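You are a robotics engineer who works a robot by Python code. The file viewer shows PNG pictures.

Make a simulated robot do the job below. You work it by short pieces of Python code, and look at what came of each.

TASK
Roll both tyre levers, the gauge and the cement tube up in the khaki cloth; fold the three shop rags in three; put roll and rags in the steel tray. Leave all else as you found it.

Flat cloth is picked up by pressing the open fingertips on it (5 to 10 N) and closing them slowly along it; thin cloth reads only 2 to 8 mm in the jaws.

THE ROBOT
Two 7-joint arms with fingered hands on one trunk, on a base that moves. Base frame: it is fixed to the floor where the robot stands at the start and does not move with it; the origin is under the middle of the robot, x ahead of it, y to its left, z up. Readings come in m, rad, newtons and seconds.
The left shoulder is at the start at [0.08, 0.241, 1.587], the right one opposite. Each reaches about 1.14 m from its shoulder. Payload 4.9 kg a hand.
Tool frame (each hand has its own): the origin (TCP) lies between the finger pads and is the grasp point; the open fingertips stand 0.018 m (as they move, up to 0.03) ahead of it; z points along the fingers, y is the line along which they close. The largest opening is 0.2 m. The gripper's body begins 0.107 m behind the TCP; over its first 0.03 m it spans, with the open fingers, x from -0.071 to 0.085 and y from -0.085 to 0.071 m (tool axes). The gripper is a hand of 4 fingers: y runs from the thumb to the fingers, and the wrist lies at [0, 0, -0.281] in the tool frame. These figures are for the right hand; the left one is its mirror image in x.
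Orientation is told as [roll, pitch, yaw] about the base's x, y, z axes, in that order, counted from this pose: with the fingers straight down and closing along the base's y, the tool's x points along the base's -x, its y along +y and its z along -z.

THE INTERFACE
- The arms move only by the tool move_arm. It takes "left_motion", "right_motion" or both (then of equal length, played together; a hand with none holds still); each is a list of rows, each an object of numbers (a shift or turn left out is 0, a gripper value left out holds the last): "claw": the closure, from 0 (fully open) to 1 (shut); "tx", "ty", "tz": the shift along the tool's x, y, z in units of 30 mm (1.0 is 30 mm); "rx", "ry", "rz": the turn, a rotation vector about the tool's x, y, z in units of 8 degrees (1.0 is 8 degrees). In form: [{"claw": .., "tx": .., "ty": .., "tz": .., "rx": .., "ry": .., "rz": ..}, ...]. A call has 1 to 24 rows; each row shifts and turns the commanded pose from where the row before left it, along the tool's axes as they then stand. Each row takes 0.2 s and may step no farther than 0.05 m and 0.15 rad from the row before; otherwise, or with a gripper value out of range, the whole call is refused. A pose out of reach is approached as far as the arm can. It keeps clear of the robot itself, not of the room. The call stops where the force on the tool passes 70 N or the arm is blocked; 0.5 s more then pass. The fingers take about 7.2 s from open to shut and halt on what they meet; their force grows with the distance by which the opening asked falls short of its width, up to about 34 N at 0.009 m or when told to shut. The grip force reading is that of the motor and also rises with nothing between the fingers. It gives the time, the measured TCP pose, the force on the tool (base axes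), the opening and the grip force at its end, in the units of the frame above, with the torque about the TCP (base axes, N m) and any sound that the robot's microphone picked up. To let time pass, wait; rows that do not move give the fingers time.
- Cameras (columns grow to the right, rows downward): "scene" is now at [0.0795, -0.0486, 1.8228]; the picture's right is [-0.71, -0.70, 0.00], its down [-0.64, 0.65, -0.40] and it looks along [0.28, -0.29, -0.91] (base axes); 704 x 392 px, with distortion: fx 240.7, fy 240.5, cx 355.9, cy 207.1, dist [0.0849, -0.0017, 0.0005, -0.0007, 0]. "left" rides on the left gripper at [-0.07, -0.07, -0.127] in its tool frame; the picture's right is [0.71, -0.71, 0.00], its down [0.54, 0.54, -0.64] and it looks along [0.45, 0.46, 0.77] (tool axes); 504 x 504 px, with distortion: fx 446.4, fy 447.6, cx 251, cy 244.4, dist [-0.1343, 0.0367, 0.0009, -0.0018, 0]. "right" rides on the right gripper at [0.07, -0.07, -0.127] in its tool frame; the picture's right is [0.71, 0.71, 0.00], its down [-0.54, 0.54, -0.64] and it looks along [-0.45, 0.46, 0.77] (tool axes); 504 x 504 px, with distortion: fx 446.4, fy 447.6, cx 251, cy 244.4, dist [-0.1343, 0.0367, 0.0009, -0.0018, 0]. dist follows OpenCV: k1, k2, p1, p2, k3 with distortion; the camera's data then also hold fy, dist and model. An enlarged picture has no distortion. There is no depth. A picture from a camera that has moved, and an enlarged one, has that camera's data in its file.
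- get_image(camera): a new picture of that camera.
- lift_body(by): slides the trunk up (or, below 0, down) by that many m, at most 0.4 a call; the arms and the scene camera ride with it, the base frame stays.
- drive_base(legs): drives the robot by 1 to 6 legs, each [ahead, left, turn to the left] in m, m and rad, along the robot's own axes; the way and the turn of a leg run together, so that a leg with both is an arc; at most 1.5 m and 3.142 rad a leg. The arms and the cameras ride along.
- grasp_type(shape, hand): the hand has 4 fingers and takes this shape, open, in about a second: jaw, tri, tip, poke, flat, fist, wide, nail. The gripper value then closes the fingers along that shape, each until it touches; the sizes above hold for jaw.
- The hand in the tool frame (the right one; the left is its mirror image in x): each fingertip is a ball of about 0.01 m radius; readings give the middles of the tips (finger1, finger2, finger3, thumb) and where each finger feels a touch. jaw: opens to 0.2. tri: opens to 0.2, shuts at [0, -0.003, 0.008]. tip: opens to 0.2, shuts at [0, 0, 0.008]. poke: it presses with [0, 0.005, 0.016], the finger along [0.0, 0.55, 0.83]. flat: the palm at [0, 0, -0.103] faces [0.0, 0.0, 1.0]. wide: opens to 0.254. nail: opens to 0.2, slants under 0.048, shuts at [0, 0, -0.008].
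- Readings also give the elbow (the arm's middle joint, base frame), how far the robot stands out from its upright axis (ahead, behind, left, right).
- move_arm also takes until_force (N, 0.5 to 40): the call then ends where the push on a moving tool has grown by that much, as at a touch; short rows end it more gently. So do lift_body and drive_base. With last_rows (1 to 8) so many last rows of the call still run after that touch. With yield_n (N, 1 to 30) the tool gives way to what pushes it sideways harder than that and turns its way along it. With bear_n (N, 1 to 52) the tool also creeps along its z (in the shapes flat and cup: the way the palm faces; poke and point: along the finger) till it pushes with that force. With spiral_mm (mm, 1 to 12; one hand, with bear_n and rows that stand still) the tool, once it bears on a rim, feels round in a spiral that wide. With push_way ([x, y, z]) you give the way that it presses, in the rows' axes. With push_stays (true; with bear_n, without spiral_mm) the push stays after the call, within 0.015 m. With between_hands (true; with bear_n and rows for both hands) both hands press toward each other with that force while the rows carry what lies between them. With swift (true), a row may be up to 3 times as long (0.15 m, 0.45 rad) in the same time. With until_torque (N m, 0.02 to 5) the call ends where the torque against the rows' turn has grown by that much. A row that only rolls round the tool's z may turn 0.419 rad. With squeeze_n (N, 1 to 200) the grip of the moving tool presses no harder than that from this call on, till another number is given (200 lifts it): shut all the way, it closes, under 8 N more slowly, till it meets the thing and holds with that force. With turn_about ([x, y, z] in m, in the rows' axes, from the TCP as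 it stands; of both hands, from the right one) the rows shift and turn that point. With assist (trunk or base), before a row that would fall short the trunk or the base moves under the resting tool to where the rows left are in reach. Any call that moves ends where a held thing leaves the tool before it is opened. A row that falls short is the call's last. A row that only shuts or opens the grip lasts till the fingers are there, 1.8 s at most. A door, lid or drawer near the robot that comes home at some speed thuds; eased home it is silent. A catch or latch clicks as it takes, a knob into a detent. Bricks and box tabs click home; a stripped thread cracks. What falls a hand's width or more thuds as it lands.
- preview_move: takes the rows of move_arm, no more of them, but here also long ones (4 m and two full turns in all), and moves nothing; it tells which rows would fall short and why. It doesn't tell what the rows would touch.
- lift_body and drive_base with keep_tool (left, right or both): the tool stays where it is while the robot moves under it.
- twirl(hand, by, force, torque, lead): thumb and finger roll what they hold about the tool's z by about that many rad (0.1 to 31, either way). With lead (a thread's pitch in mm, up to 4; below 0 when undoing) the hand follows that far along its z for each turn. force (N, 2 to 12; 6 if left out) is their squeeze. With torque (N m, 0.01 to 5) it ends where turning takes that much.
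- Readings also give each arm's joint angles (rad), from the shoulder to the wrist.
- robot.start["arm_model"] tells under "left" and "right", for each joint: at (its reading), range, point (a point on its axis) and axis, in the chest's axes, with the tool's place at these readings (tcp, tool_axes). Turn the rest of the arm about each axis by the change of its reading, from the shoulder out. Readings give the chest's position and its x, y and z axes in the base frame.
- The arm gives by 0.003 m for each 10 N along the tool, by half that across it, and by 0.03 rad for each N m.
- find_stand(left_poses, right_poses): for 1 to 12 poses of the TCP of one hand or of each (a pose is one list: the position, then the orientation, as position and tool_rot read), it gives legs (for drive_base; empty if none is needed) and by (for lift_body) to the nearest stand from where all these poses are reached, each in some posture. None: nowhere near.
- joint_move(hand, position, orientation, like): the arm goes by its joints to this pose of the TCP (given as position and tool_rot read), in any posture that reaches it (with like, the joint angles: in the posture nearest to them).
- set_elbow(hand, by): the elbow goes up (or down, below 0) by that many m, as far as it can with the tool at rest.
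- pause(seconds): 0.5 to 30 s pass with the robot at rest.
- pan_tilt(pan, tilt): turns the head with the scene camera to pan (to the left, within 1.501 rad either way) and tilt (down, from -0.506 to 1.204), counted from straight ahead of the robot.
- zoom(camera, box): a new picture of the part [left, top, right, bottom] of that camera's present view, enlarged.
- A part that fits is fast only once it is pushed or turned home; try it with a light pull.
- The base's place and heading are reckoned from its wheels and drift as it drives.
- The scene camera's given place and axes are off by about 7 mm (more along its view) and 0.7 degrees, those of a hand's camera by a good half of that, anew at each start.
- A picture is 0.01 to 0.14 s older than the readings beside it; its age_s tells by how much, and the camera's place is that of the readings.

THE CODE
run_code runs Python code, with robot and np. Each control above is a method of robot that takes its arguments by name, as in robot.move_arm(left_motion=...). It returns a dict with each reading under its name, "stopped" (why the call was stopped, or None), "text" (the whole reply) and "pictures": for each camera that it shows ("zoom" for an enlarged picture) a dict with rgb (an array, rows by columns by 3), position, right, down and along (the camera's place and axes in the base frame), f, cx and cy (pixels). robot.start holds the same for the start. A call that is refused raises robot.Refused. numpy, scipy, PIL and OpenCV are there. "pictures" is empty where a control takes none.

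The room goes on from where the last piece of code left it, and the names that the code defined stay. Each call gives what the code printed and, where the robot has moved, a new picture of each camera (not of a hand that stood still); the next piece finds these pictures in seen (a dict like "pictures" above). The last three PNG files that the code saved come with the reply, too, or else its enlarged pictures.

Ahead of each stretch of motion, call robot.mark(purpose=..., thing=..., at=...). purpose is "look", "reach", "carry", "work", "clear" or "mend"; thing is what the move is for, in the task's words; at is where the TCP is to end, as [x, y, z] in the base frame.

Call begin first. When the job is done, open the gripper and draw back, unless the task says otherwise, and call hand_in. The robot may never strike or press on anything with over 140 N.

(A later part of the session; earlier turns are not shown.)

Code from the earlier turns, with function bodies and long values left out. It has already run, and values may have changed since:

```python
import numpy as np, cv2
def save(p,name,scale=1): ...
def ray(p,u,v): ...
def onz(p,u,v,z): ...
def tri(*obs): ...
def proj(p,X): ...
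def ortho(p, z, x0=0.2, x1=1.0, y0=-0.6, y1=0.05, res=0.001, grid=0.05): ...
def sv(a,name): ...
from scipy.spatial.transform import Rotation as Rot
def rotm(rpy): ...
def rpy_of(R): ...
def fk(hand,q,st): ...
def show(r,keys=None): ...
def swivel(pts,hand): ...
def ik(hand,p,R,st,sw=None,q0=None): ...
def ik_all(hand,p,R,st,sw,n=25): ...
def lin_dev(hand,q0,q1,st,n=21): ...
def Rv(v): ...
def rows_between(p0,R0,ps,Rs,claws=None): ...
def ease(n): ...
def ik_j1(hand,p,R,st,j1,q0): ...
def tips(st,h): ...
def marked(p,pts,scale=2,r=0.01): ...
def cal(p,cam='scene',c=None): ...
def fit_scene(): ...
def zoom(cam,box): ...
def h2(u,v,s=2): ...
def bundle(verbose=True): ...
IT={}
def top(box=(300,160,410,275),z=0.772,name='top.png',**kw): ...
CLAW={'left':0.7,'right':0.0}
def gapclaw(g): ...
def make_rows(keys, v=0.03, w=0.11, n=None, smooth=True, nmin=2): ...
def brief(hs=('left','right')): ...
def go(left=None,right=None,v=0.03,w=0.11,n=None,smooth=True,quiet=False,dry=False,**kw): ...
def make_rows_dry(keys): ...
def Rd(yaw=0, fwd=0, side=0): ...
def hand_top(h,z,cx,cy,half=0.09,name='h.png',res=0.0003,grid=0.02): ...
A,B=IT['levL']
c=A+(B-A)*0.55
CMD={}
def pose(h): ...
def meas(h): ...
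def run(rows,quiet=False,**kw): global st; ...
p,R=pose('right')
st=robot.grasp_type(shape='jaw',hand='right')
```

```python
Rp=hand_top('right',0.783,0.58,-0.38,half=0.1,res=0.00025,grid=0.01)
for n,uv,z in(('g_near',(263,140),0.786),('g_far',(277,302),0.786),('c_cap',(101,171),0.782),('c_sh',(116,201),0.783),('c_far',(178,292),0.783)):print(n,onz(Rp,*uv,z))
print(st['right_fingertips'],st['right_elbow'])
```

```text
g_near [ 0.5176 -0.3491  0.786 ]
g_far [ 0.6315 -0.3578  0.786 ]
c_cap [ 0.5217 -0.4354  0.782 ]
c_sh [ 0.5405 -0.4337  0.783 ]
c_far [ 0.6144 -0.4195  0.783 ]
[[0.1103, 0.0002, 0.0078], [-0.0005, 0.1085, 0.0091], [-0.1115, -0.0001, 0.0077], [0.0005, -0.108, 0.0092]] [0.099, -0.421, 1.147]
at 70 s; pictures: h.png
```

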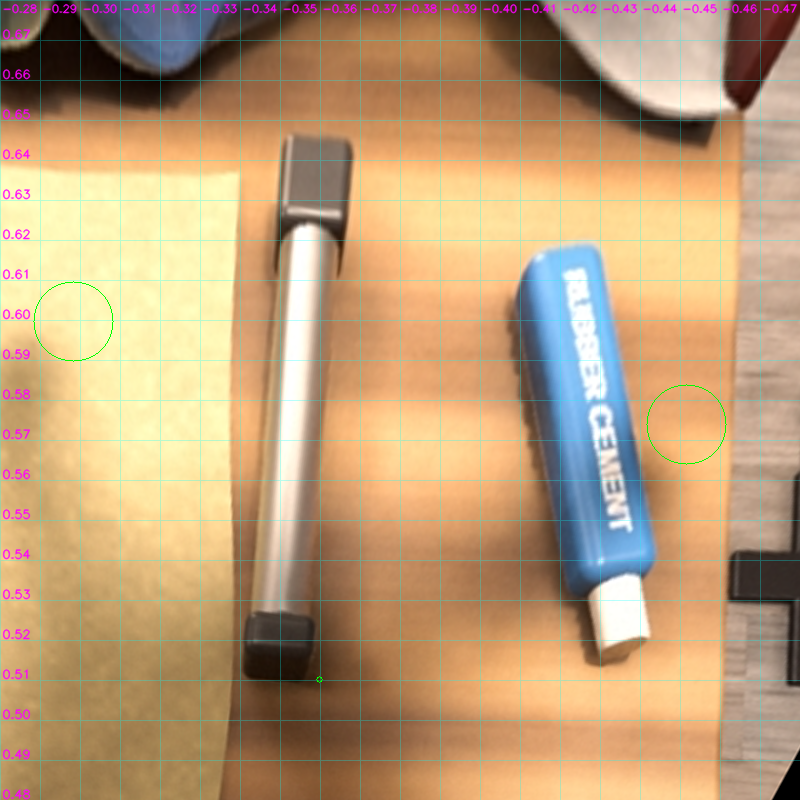

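```python
go(right=[([0.565,-0.422,0.835],Rd(-34.5),gapclaw(0.085)),([0.572,-0.4272,0.805],Rd(-34.5),gapclaw(0.052)),([0.572,-0.4272,0.793],None)],v=0.02)
go(right=[([0.572,-0.4272,0.785],None)],v=0.003,smooth=False,until_force=5)
p,R=meas('right');CMD['right']=(p,R)
run({'right':[dict(tz=-0.04,claw=1.0),dict(claw=1.0)]},squeeze_n=6)
print(st['right_fingertips'])
robot.mark(purpose='carry',thing='cement tube',at=[0.459,-0.197,0.802])
p,R=pose('right')
go(right=[(p+[0,0,0.035],R)],v=0.01)
```

```text
right p [0.5504, -0.4092, 0.8478] rot [0.002, 0.003, -0.723] F [-0.8, 0.1, -0.4] gap 0.1174 gf 2.9 q [ 1.85 -0.5  -1.51  1.53 -0.5  -1.51 -1.15]
t 73.4 stopped None ['right hand out of reach, approached as far as the arm can: row 12 (row 12: joint 1 at its end (1 is at the shoulder); short by 0.007 m and 0.017 rad)', "right joints allow a turn about the tool's z of: [4.189, -1.92]"]
right p [0.5392, -0.4085, 0.8195] rot [-0.016, 0.016, -0.707] F [-0.4, 0.7, 2.8] gap 0.1152 gf 0.1 q [ 1.84 -0.46 -1.52  1.47 -0.47 -1.47 -1.12]
t 77.2 stopped None ["right joints allow a turn about the tool's z of: [4.014, -1.92]"]
right p [0.5392, -0.4087, 0.8208] rot [-0.016, 0.016, -0.707] F [-0.7, 0.3, 1.9] gap 0.0984 gf 0.1 q [ 1.84 -0.46 -1.52  1.47 -0.47 -1.48 -1.13]
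t 78.0 stopped None ["right joints allow a turn about the tool's z of: [4.189, -1.92]"]
[[0.0588, -0.0006, 0.0074], [0.0003, 0.0589, 0.0085], [-0.0584, 0.0002, 0.0077], [0.0005, -0.0594, 0.0082]]
right p [0.5395, -0.4089, 0.8559] rot [-0.014, 0.014, -0.707] F [-0.3, 0.3, -1.1] gap 0.0578 gf 0.0 q [ 1.82 -0.48 -1.52  1.56 -0.48 -1.56 -1.14]
t 79.4 stopped None ["right joints allow a turn about the tool's z of: [4.189, -1.92]"]
at 79 s; pictures: scene, right
```

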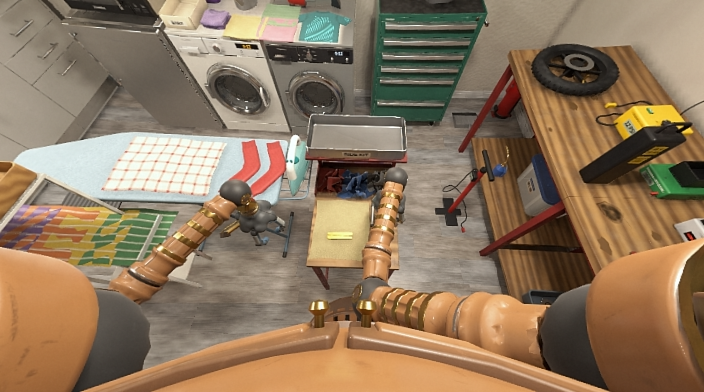

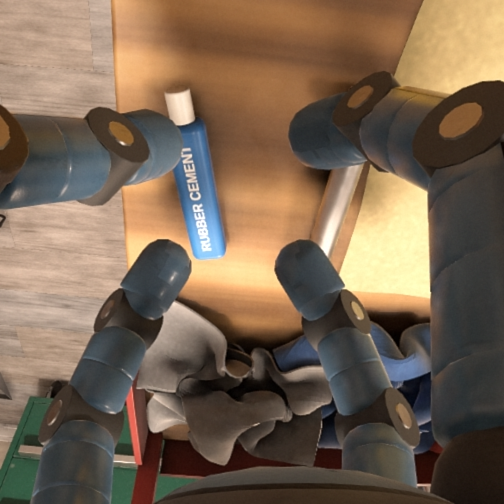

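```python
class Short(Exception): pass
def merged(h,rows,k):
    p,R=np.zeros(3),np.eye(3);ps=[];Rs=[]
    for x in rows:
        p=p+R@np.array([x.get(a,0) for a in('tx','ty','tz')])*0.03;R=R@Rv(np.radians(8)*np.array([x.get(a,0) for a in('rx','ry','rz')]))
        ps.append(p);Rs.append(R)
    idx=sorted(set(list(range(k-1,len(rows),k))+[len(rows)-1]))
    return rows_between(np.zeros(3),np.eye(3),[ps[i] for i in idx],[Rs[i] for i in idx])
def preview(rows):
    N=len(next(iter(rows.values())));k=int(np.ceil(N/23))
    return robot.preview_move(**{h+'_motion':merged(h,r,k) for h,r in rows.items()})['text']
def go(left=None,right=None,v=0.03,w=0.11,n=None,smooth=True,quiet=False,dry=False,force=False,**kw):
    keys={h:k for h,k in(('left',left),('right',right)) if k is not None}
    rows,end=make_rows(keys,v,w,n,smooth)
    t=preview(rows)
    if dry: print('rows',len(next(iter(rows.values()))),t);return
    if 'every row is in reach' not in t and not force: raise Short(t)
    run(rows,quiet,**kw)
    if 'out of reach' in st['text'] or 'short by' in st['text']: brief(list(rows));raise Short('fell short')
    if st['stopped'] and 'until_force' not in kw: raise Short(st['stopped'])
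    return st
def jmove(h,p,R,sw=0.75,q0=None,dry=False):
    global st
    q,e,pts=ik(h,np.array(p,float),R,st,sw,q0 if q0 is not None else [1.2,0.6,-2.0,1.7,0.5,-1.4,st[h+'_joint angles'][6]])
    print('q',q,e)
    if dry: lin_dev(h,st[h+'_joint angles'],q,st,9);return q
    st=robot.joint_move(hand=h,position=[float(a) for a in p],orientation=[float(a) for a in rpy_of(R)],like=[float(a) for a in q])
    CMD[h]=meas(h);brief([h])
    if st['stopped']: raise Short(st['stopped'])
jmove('right',[0.565,-0.427,0.84],Rd(-34.5),0.8,dry=True)
```

```text
q [ 0.9075  0.5591 -1.6298  1.4597  0.5663 -1.4431 -0.3094] 6.833876102560774e-07
[ 0.5369 -0.4074  0.8578] [-0.0175 -0.0036 -0.9999] [ 0.1412 -0.3112  1.1884]
[ 0.5075 -0.4078  0.8128] [ 0.0038 -0.0052 -1.    ] [ 0.0955 -0.4039  1.1504]
[ 0.5006 -0.4221  0.7934] [ 0.0103 -0.0003 -1.    ] [ 0.0974 -0.5081  1.1409]
[ 0.5211 -0.4344  0.8021] [ 0.0062  0.0024 -1.    ] [ 0.1465 -0.5996  1.1605]
[ 0.565 -0.427  0.84 ] [-0.  0. -1.] [ 0.2313 -0.6575  1.208 ]
at 79 s; pictures: none, as the robot has not moved
```

```python
robot.mark(purpose='mend',thing='cement tube',at=[0.565,-0.427,0.89])
jmove('right',[0.565,-0.427,0.89],Rd(-34.5),0.8)
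robot.mark(purpose='reach',thing='cement tube',at=[0.572,-0.427,0.789])
go(right=[([0.572,-0.4272,0.83],Rd(-34.5),gapclaw(0.052)),([0.572,-0.4272,0.794],None)],v=0.02)
Rp=hand_top('right',0.783,0.57,-0.41,half=0.08,res=0.00025,grid=0.01)
```

```text
q [ 0.9378  0.5901 -1.6287  1.5819  0.5924 -1.5454 -0.2759] 6.395793842696085e-07
right p [0.5657, -0.4268, 0.8897] rot [0.0, -0.002, -0.607] F [-2.4, -1.0, -1.0] gap 0.0 gf 3.3 q [ 0.94  0.56 -1.61  1.6   0.56 -1.57 -0.28]
t 84.2 stopped None []
right p [0.5711, -0.4268, 0.7938] rot [-0.004, 0.0, -0.597] F [0.0, 0.8, 2.0] gap 0.0538 gf 0.0 q [ 0.84  0.53 -1.59  1.33  0.55 -1.35 -0.34]
t 86.5 stopped None ["right joints allow a turn about the tool's z of: [3.665, -3.142]"]
at 87 s; pictures: scene, right, h.png
```

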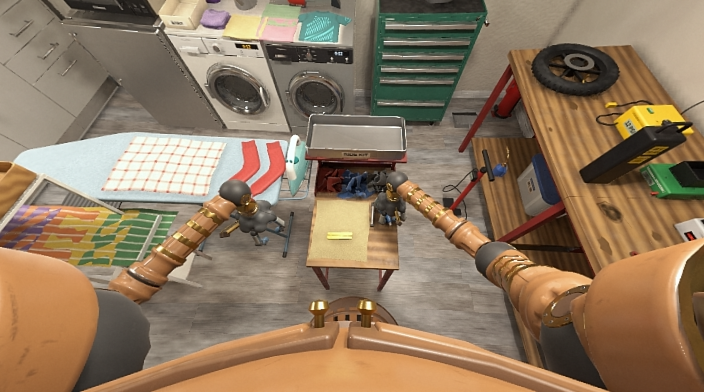

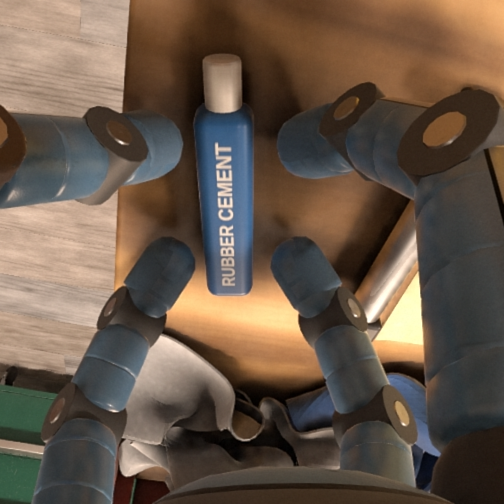

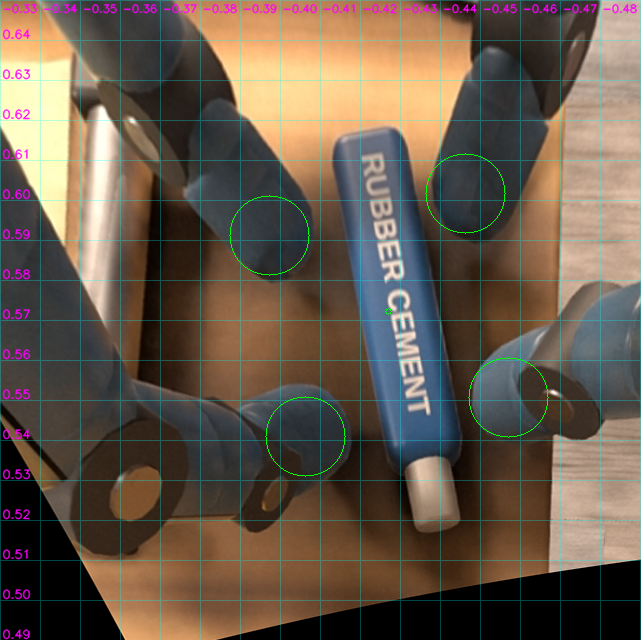

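```python
def grip(h,squeeze=None,n=2,**kw):
    hs=[h] if isinstance(h,str) else h
    if squeeze: kw['squeeze_n']=squeeze
    return run({a:[dict(claw=1.0)]*n for a in hs},**kw)
go(right=[([0.573,-0.4285,0.7855],None)],v=0.003,smooth=False,until_force=5)
p,R=meas('right');CMD['right']=(p,R)
run({'right':[dict(tz=-0.04),dict(claw=1.0),dict(claw=1.0)]},squeeze_n=6)
print(st['right_fingertips'])
if st['right_finger_gap']>0.015:
    robot.mark(purpose='carry',thing='cement tube',at=[0.459,-0.197,0.802])
    p,R=pose('right')
    go(right=[(p+[0,0,0.035],R)],v=0.01)
```

```text
right p [0.5728, -0.4277, 0.7888] rot [-0.002, -0.002, -0.599] F [-0.8, 0.7, 2.2] gap 0.0516 gf 6.3 q [ 0.83  0.53 -1.58  1.31  0.55 -1.34 -0.35]
t 88.0 stopped stopped in row 4 (right hand): the force on the tool changed by as much as was asked; the commanded pose now lies on the row's line, as far along as the tool got ["right joints allow a turn about the tool's z of: [3.665, -3.142]", "stopped in row 4 (right hand): the force on the tool changed by as much as was asked; the commanded pose now lies on the row's line, as far along as the tool got"]
right p [0.5725, -0.4278, 0.7893] rot [-0.002, -0.002, -0.599] F [-0.1, 0.9, 2.0] gap 0.0336 gf 6.0 q [ 0.83  0.53 -1.59  1.31  0.55 -1.34 -0.35]
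t 89.9 stopped None ['left_mean force: [-0.66, -0.38, -3.25]', 'right_mean force: [-0.34, 0.98, 2.27]', 'right_touch: [[0.0184, -0.0028, 0.0072], [-0.0043, 0.0178, 0.0074], [-0.0178, 0.0038, 0.0056], [0.0053, -0.0184, 0.0076]]', "right joints allow a turn about the tool's z of: [3.665, -3.142]"]
[[0.0224, 0.0021, 0.0074], [0.0025, 0.0241, 0.0065], [-0.0228, -0.0014, 0.007], [0.0, -0.0235, 0.0068]]
right p [0.572, -0.4276, 0.8247] rot [-0.002, -0.002, -0.599] F [-0.2, 0.3, -1.6] gap 0.0331 gf 5.4 q [ 0.88  0.54 -1.6   1.42  0.54 -1.42 -0.33]
t 91.2 stopped None ['right_touch: [[0.0173, -0.004, 0.0075], [-0.0041, 0.0195, 0.0077], [-0.0182, 0.0035, 0.0074], [0.0048, -0.019, 0.0071]]', "right joints allow a turn about the tool's z of: [3.665, -3.142]"]
at 91 s; pictures: scene, right
```

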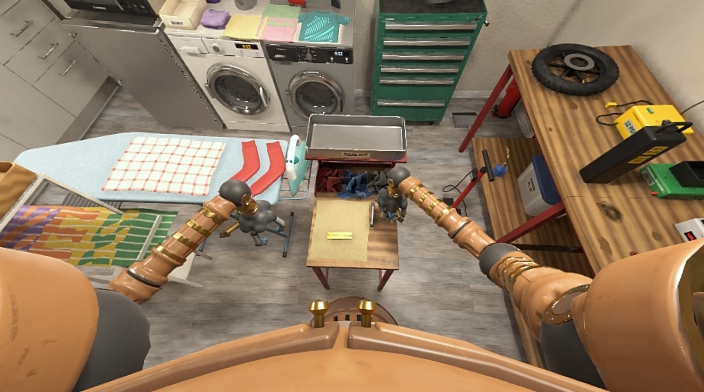

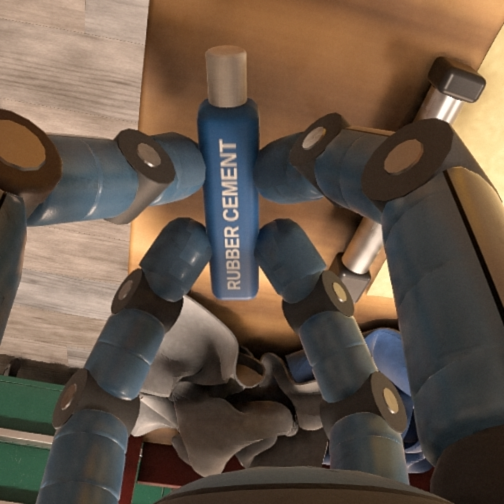

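```python
go(right=[([0.51,-0.31,0.85],Rd(5)),([0.460,-0.203,0.825],Rd(42.5)),([0.4595,-0.198,0.808],Rd(42.5))],v=0.025)
go(right=[([0.4595,-0.198,0.799],None)],v=0.003,smooth=False,until_force=5)
p,R=meas('right');CMD['right']=(p,R)
Rp=hand_top('right',0.785,0.465,-0.197,half=0.08,res=0.00025,grid=0.01)
```

```text
right p [0.4578, -0.1978, 0.8089] rot [0.007, -0.002, 0.738] F [-0.4, 1.8, 0.5] gap 0.0331 gf 6.1 q [ 0.4   0.65 -1.78  1.42  0.65 -1.32 -1.05]
t 94.8 stopped None ['right_touch: [[0.0182, -0.0035, 0.0067], [-0.0038, 0.0199, 0.0065], [-0.0172, 0.0041, 0.0065], [0.0051, -0.0191, 0.0067]]', "right joints allow a turn about the tool's z of: [4.538, -2.443]"]
right p [0.4578, -0.1981, 0.8004] rot [0.007, 0.0, 0.747] F [0.0, 0.0, 1.5] gap 0.0331 gf 6.2 q [ 0.39  0.65 -1.79  1.4   0.66 -1.29 -1.06]
t 95.9 stopped None ['right_touch: [[0.0187, -0.0038, 0.0069], [-0.004, 0.0193, 0.0076], [-0.0175, 0.0042, 0.0078], [0.0058, -0.0192, 0.0071]]', "right joints allow a turn about the tool's z of: [4.538, -2.443]"]
at 96 s; pictures: scene, right, h.png
```

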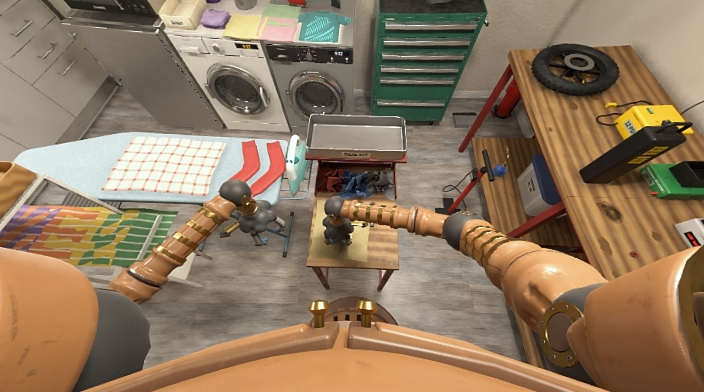

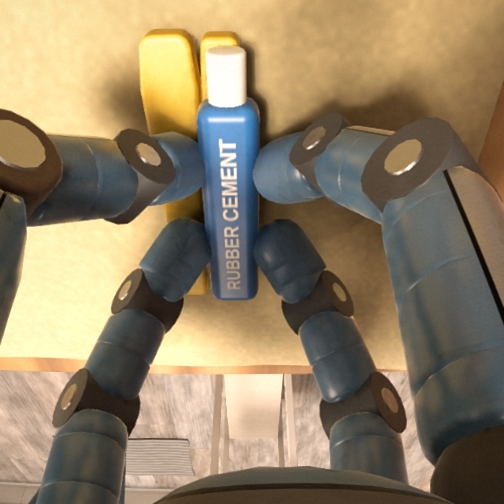

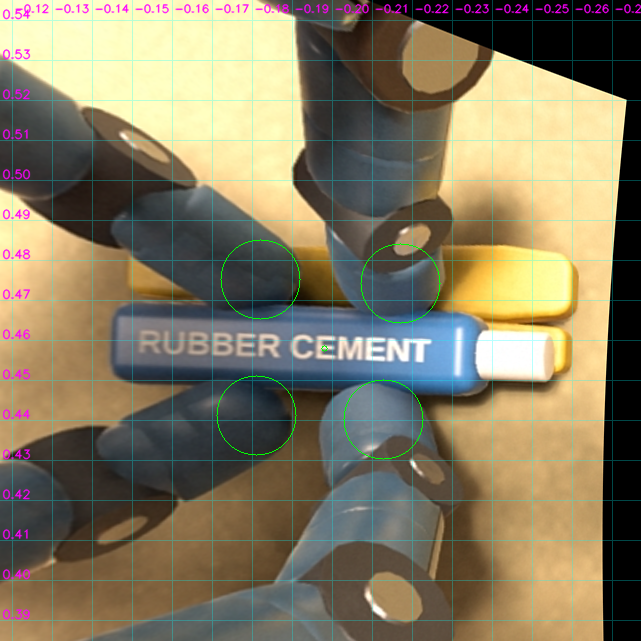

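```python
robot.mark(purpose='clear',thing='cement tube',at=[0.46,-0.2,0.83])
run({'right':[dict(claw=gapclaw(0.046))]*2},quiet=True)
robot.mark(purpose='reach',thing='gauge',at=[0.577,-0.3535,0.789])
go(right=[([0.459,-0.199,0.832],Rd(42.5)),([0.53,-0.29,0.85],Rd(41.5)),([0.577,-0.3535,0.825],Rd(40.6),gapclaw(0.044)),([0.577,-0.3535,0.795],None)],v=0.022)
Rp=hand_top('right',0.78,0.577,-0.3535,half=0.08,res=0.00025,grid=0.01)
```

```text
right p [0.5773, -0.3538, 0.7949] rot [-0.002, 0.003, 0.705] F [-0.9, 0.6, 1.5] gap 0.0456 gf 0.1 q [ 0.59  0.75 -1.79  1.26  0.79 -1.2  -1.35]
t 100.5 stopped None ["right joints allow a turn about the tool's z of: [4.887, -1.92]"]
at 100 s; pictures: scene, right, h.png
```

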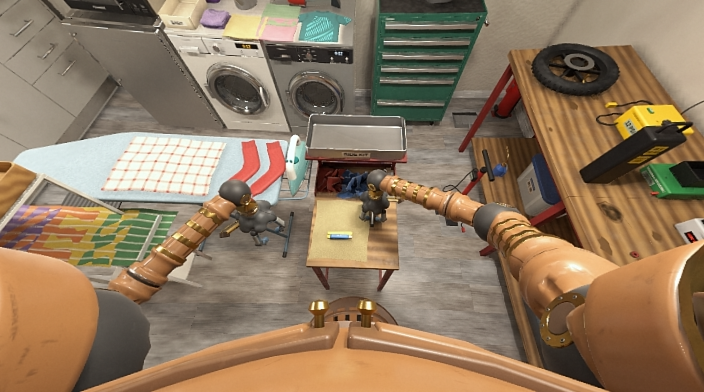

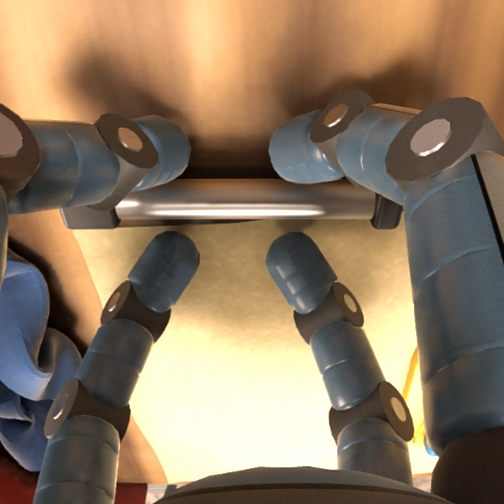

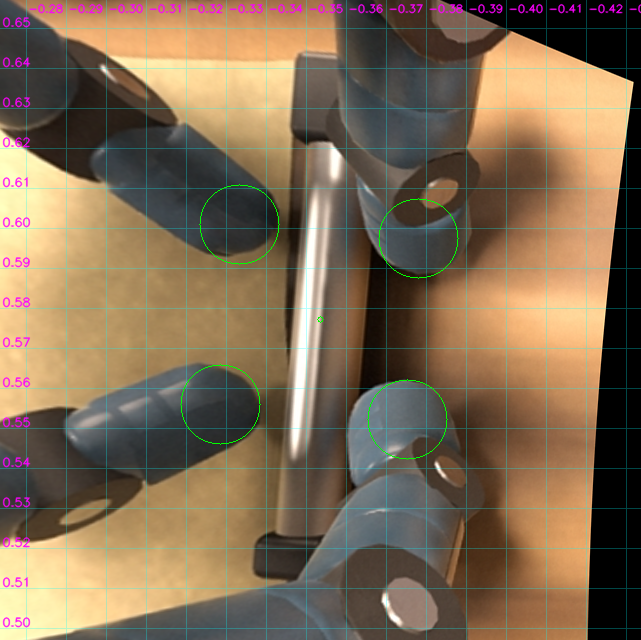

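```python
go(right=[([0.578,-0.3545,0.7905],None)],v=0.003,smooth=False,quiet=True)
grip('right',6)
robot.mark(purpose='carry',thing='gauge',at=[0.477,-0.197,0.81])
p,R=pose('right')
go(right=[(p+[0,0,0.035],R)],v=0.01)
```

```text
right p [0.5783, -0.3543, 0.791] rot [-0.002, 0.002, 0.703] F [0.6, -0.4, 2.2] gap 0.0185 gf 6.6 q [ 0.59  0.75 -1.78  1.25  0.79 -1.19 -1.36]
t 103.0 stopped None ['left_mean force: [-0.82, -0.02, -2.91]', 'right_mean force: [0.14, 0.13, 1.85]', 'right_touch: [[0.0121, 0.002, 0.0099], [0.0028, 0.0133, 0.0099], [-0.014, -0.0017, 0.0096], [-0.0045, -0.0129, 0.0103]]', "right joints allow a turn about the tool's z of: [4.887, -1.92]"]
right p [0.5777, -0.3546, 0.8258] rot [-0.002, 0.002, 0.703] F [0.2, 1.3, -1.4] gap 0.018 gf 6.2 q [ 0.63  0.78 -1.79  1.36  0.79 -1.26 -1.33]
t 104.2 stopped None ['right_touch: [[0.0119, 0.0032, 0.0161], [0.0019, 0.0124, 0.015], [-0.0132, -0.003, 0.0172], [-0.0043, -0.0109, 0.0124]]', "right joints allow a turn about the tool's z of: [4.887, -1.92]"]
at 104 s; pictures: scene, right
```

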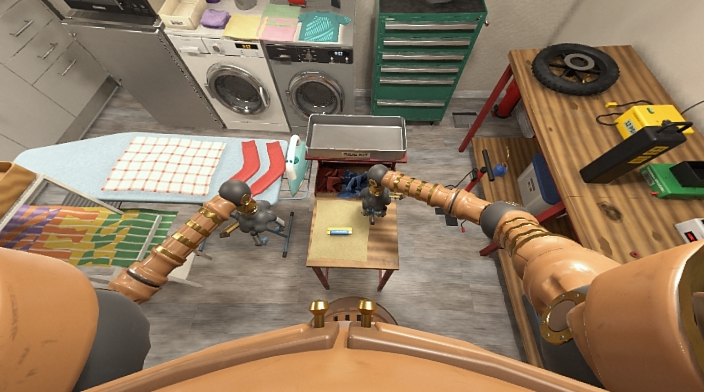

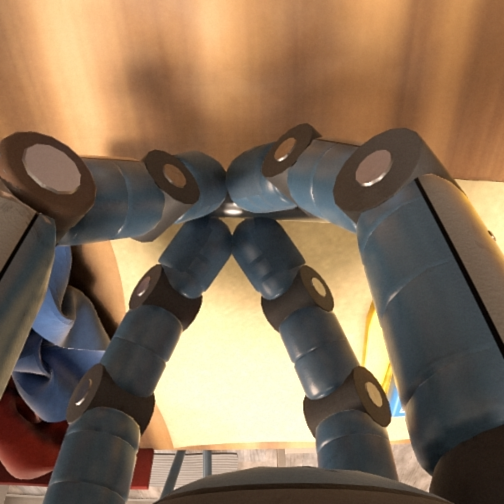

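```python
T0=top()
zz=zoom('scene',(340,180,410,240));save(zz,'z.png',2)
```

```text
at 108 s; pictures: top.png, z.png
```

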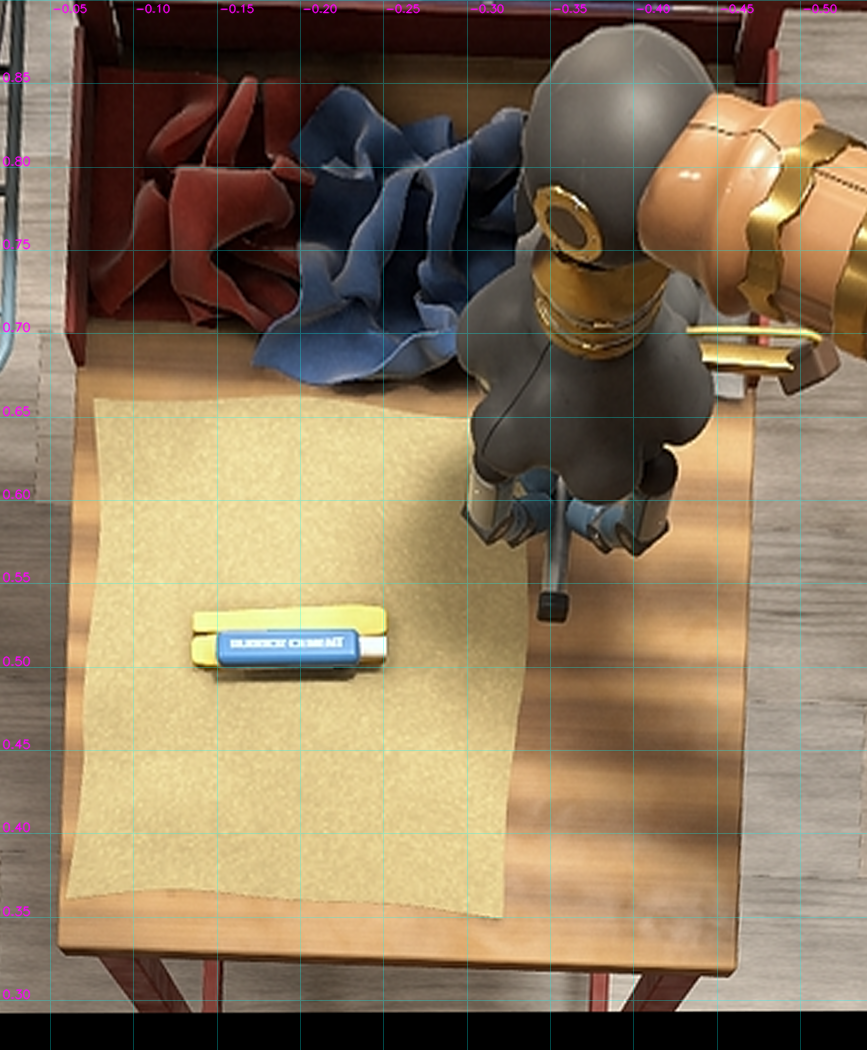

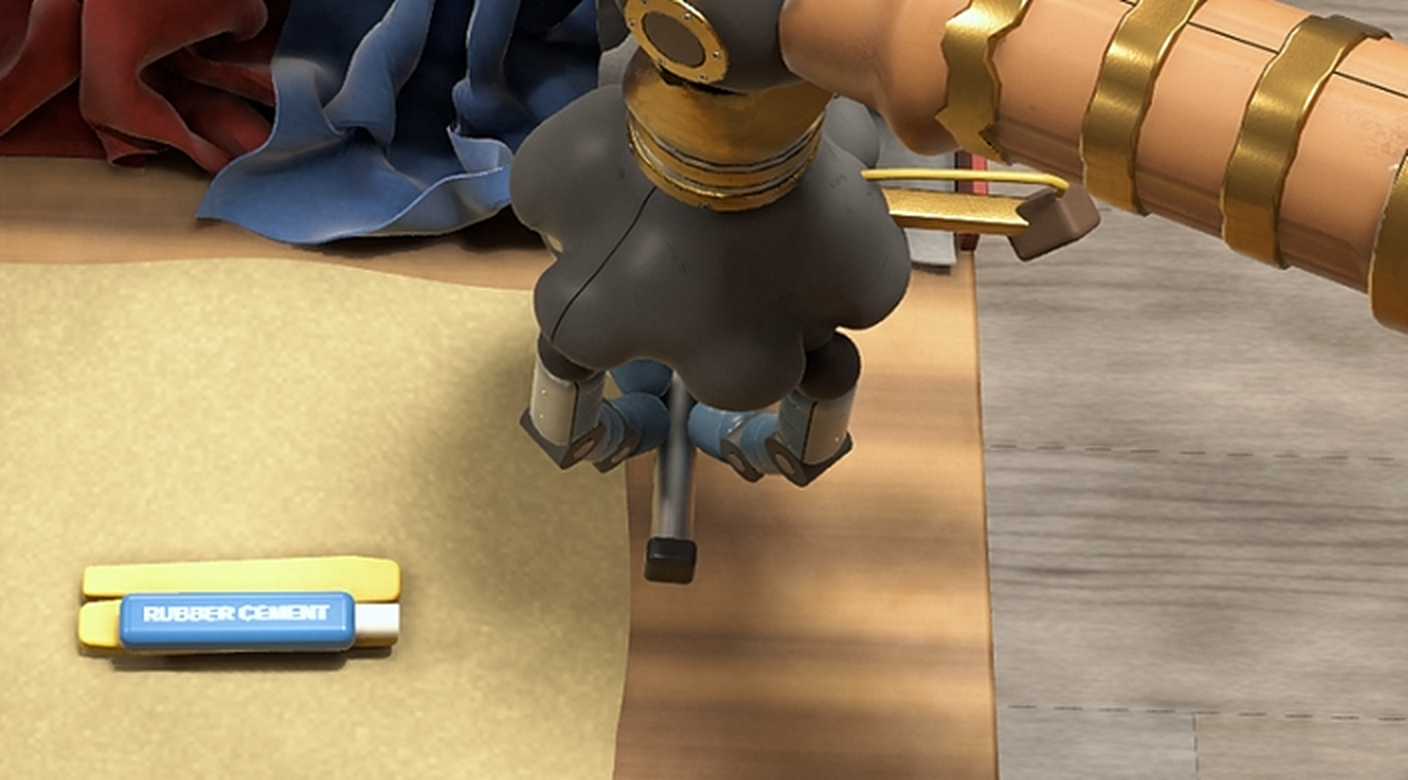

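```python
za=zoom('scene',(315,215,375,250));save(za,'a.png',1.5)
st=robot.pause(seconds=1.0);brief(['right'])
zb=zoom('scene',(315,215,375,250));save(zb,'b.png',1.5)
```

```text
right p [0.5777, -0.3543, 0.8256] rot [-0.002, 0.002, 0.703] F [0.4, 1.4, -1.4] gap 0.018 gf 5.2 q [ 0.63  0.78 -1.79  1.36  0.79 -1.26 -1.33]
t 109.3 stopped None ['left_mean force: [-0.82, -0.04, -2.91]', 'right_mean force: [0.34, 1.38, -1.4]', 'right_touch: [[0.0117, 0.0027, 0.0158], [0.0025, 0.0124, 0.0152], [-0.0131, -0.0014, 0.0166], [-0.0034, -0.0106, 0.0123]]']
at 110 s; pictures: scene, a.png, b.png
```

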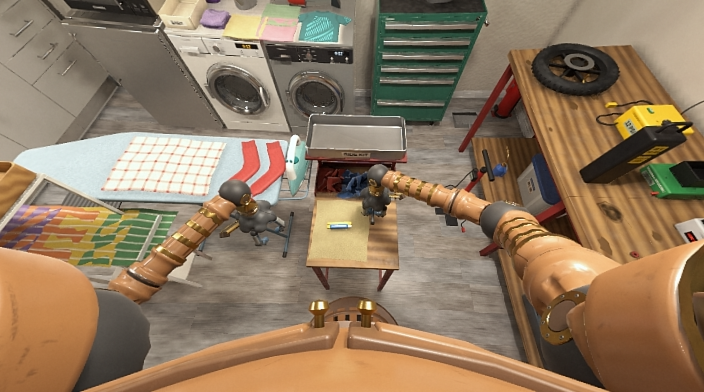

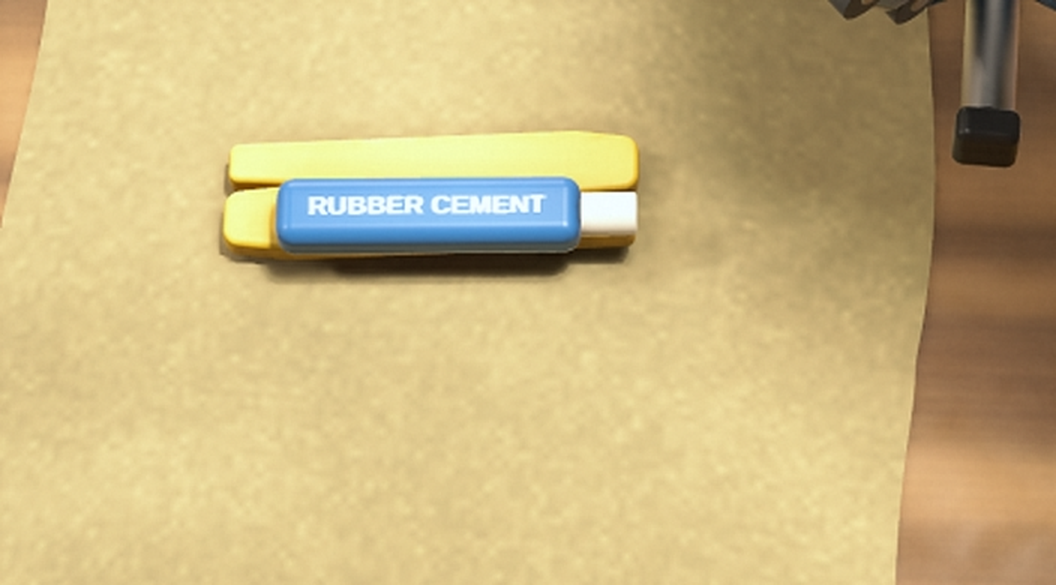

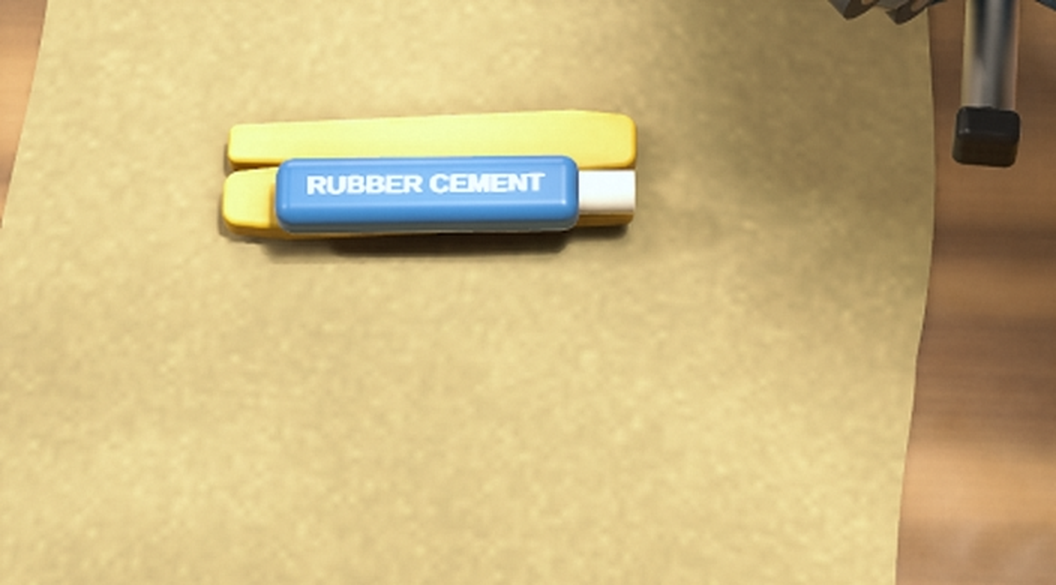

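```python
def tube_xy():
    p=zoom('scene',(312,196,372,250));a=p['rgb'].astype(int)
    m=((a[...,2]>170)&(a[...,2]-a[...,0]>70)&(a[...,1]>110)).astype(np.uint8)
    m=cv2.morphologyEx(m,cv2.MORPH_CLOSE,np.ones((9,9),np.uint8))
    n,l,s,c=cv2.connectedComponentsWithStats(m);i=1+np.argmax(s[1:,4])
    (u,v),_,_=cv2.minAreaRect(np.argwhere(l==i)[:,::-1].astype(np.float32))
    return onz(p,u,v,0.792),s[i,4]
c,ar=tube_xy();print(c,ar)
xg=float(np.clip(c[0]+0.028+0.02+0.016,0.57,0.63));yg=float(np.clip(c[1]-0.004,-0.215,-0.185))
robot.mark(purpose='mend',thing='gauge',at=[0.555,yg,0.803])
go(right=[([xg-0.005,-0.27,0.84],Rd(-15)),([xg,yg,0.825],Rd(-47)),([xg,yg,0.804],Rd(-47))],v=0.035,w=0.14)
go(right=[([0.556,yg,0.804],None)],v=0.006)
Rp=hand_top('right',0.782,0.54,-0.197,half=0.1,res=0.00025,grid=0.01)
```

```text
[ 0.5186 -0.1928  0.792 ] 3112
right p [0.5838, -0.1966, 0.8036] rot [0.0, -0.007, -0.82] F [-0.7, 0.4, -0.2] gap 0.018 gf 6.6 q [ 0.11  0.62 -1.28  1.04  0.61 -1.3   0.18]
t 113.9 stopped None ['right_touch: [[0.0114, 0.0027, 0.0157], [0.0021, 0.0136, 0.0148], [-0.0132, -0.0021, 0.0172], [-0.004, -0.0106, 0.013]]', "right joints allow a turn about the tool's z of: [3.142, -3.491]"]
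right p [0.5564, -0.1969, 0.804] rot [0.002, -0.007, -0.82] F [0.6, 1.1, -0.7] gap 0.018 gf 6.0 q [ 0.18  0.56 -1.31  1.14  0.55 -1.34  0.2 ]
t 116.2 stopped None ['right_touch: [[0.0117, 0.0017, 0.016], [0.0019, 0.0131, 0.0155], [-0.0131, -0.0021, 0.0167], [-0.0042, -0.0112, 0.0129]]', "right joints allow a turn about the tool's z of: [2.967, -3.491]"]
at 116 s; pictures: scene, right, h.png
```

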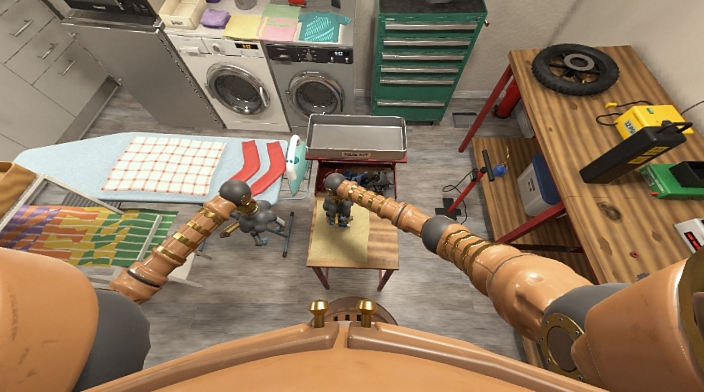

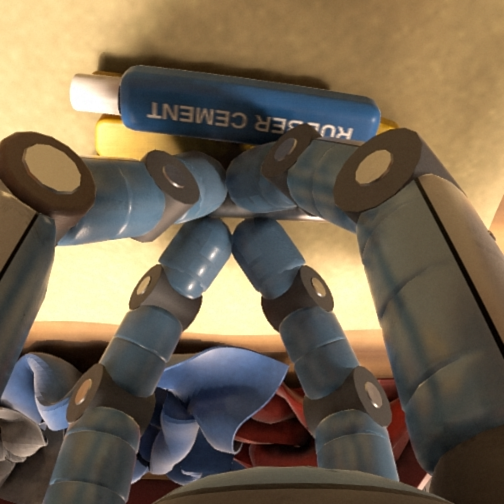

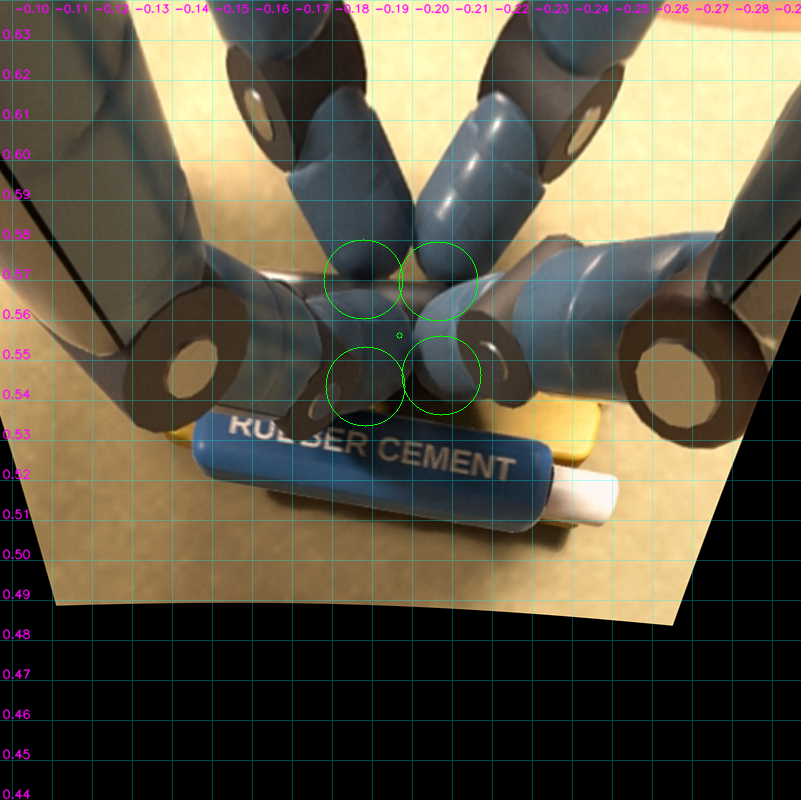

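```python
Rp=hand_top('right',0.782,0.54,-0.197,half=0.1,res=0.00025,grid=0.01)
zb=zoom('scene',(310,205,370,245));save(zb,'b.png',1.5)
```

```text
at 116 s; pictures: h.png, b.png
```

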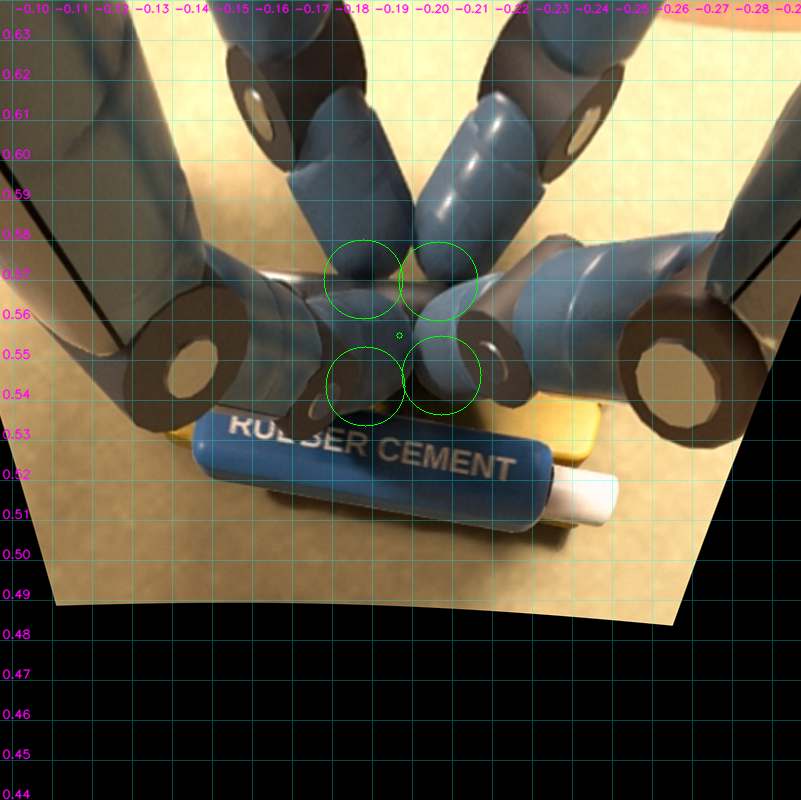

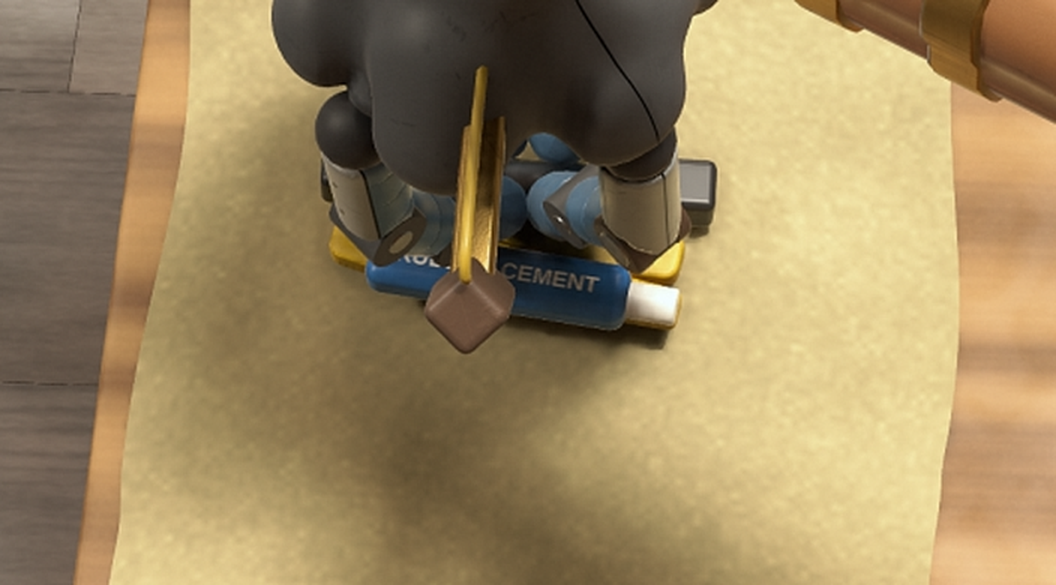

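```python
robot.mark(purpose='carry',thing='gauge',at=[0.542,-0.193,0.813])
go(right=[([0.556,-0.196,0.816],Rd(-49)),([0.543,-0.193,0.818],Rd(-52)),([0.541,-0.193,0.8125],Rd(-52))],v=0.006)
Rp=hand_top('right',0.79,0.54,-0.197,half=0.1,res=0.00025,grid=0.01)
zb=zoom('scene',(310,205,370,245));save(zb,'b.png',1.5)
```

```text
right p [0.5412, -0.1936, 0.8128] rot [-0.003, -0.007, -0.911] F [0.4, 0.4, 2.8] gap 0.018 gf 6.1 q [ 0.2   0.53 -1.3   1.2   0.51 -1.39  0.3 ]
t 117.7 stopped None ['right_touch: [[0.0118, 0.003, 0.0153], [0.0016, 0.0135, 0.0144], [-0.0135, -0.0025, 0.0171], [-0.0009, -0.0135, 0.016]]', "right joints allow a turn about the tool's z of: [2.967, -3.665]"]
at 118 s; pictures: scene, right, h.png, b.png
```

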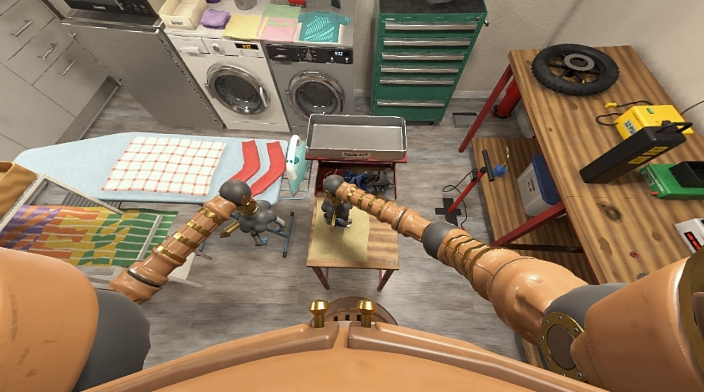

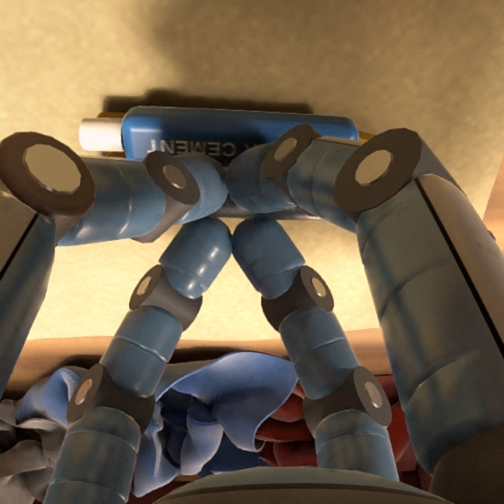

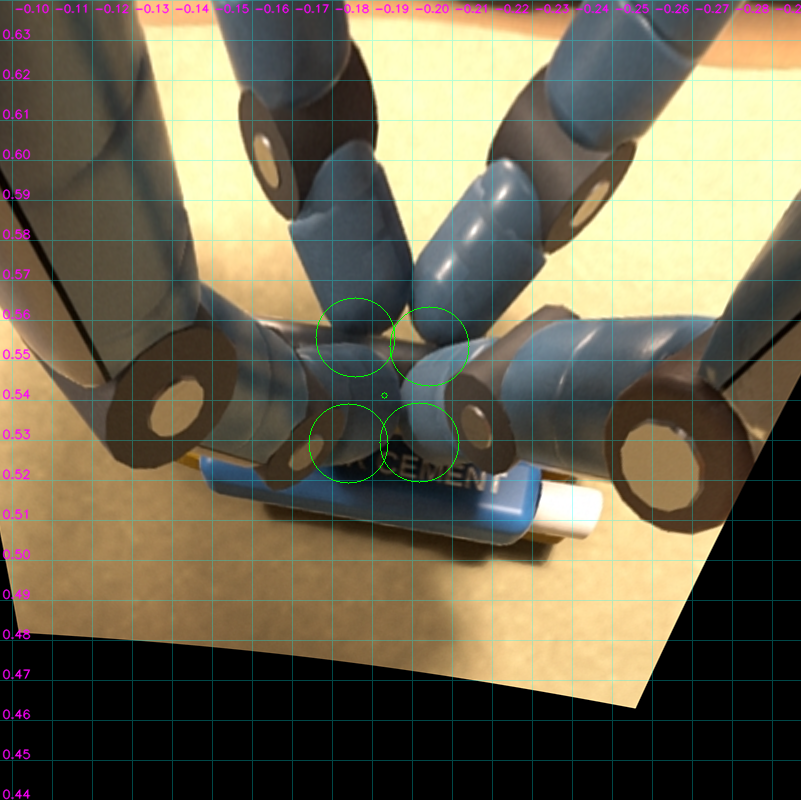

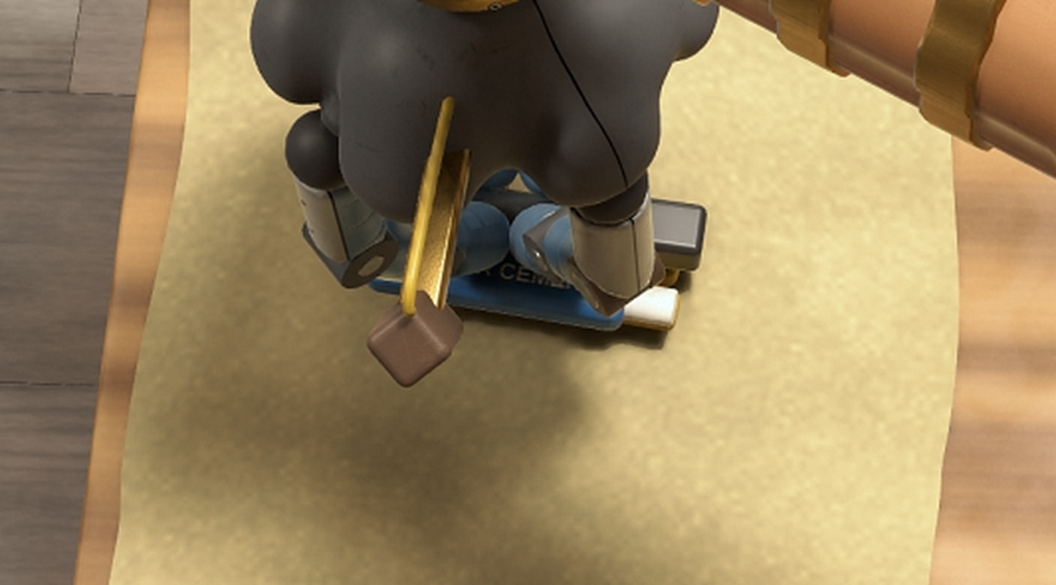

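```python
go(right=[([0.5395,-0.193,0.8115],None)],v=0.003,quiet=True)
robot.mark(purpose='clear',thing='gauge',at=[0.56,-0.2,0.87])
run({'right':[dict(claw=gapclaw(0.026)),dict(claw=gapclaw(0.034))]},quiet=True)
go(right=[([0.540,-0.193,0.83],None),([0.56,-0.2,0.875],Rd(-75),gapclaw(0.06))],v=0.015)
za=zoom('scene',(310,205,370,245));save(za,'a.png',1.5)
Rp=hand_top('right',0.79,0.54,-0.197,half=0.1,res=0.00025,grid=0.01)
```

```text
right p [0.5603, -0.2003, 0.8748] rot [0.0, 0.0, -1.313] F [-1.6, 0.9, -0.3] gap 0.0598 gf 0.1 q [ 0.22  0.5  -1.17  1.34  0.46 -1.55  0.64]
t 122.6 stopped None ["right joints allow a turn about the tool's z of: [2.618, -4.189]"]
at 123 s; pictures: scene, right, a.png, h.png
```

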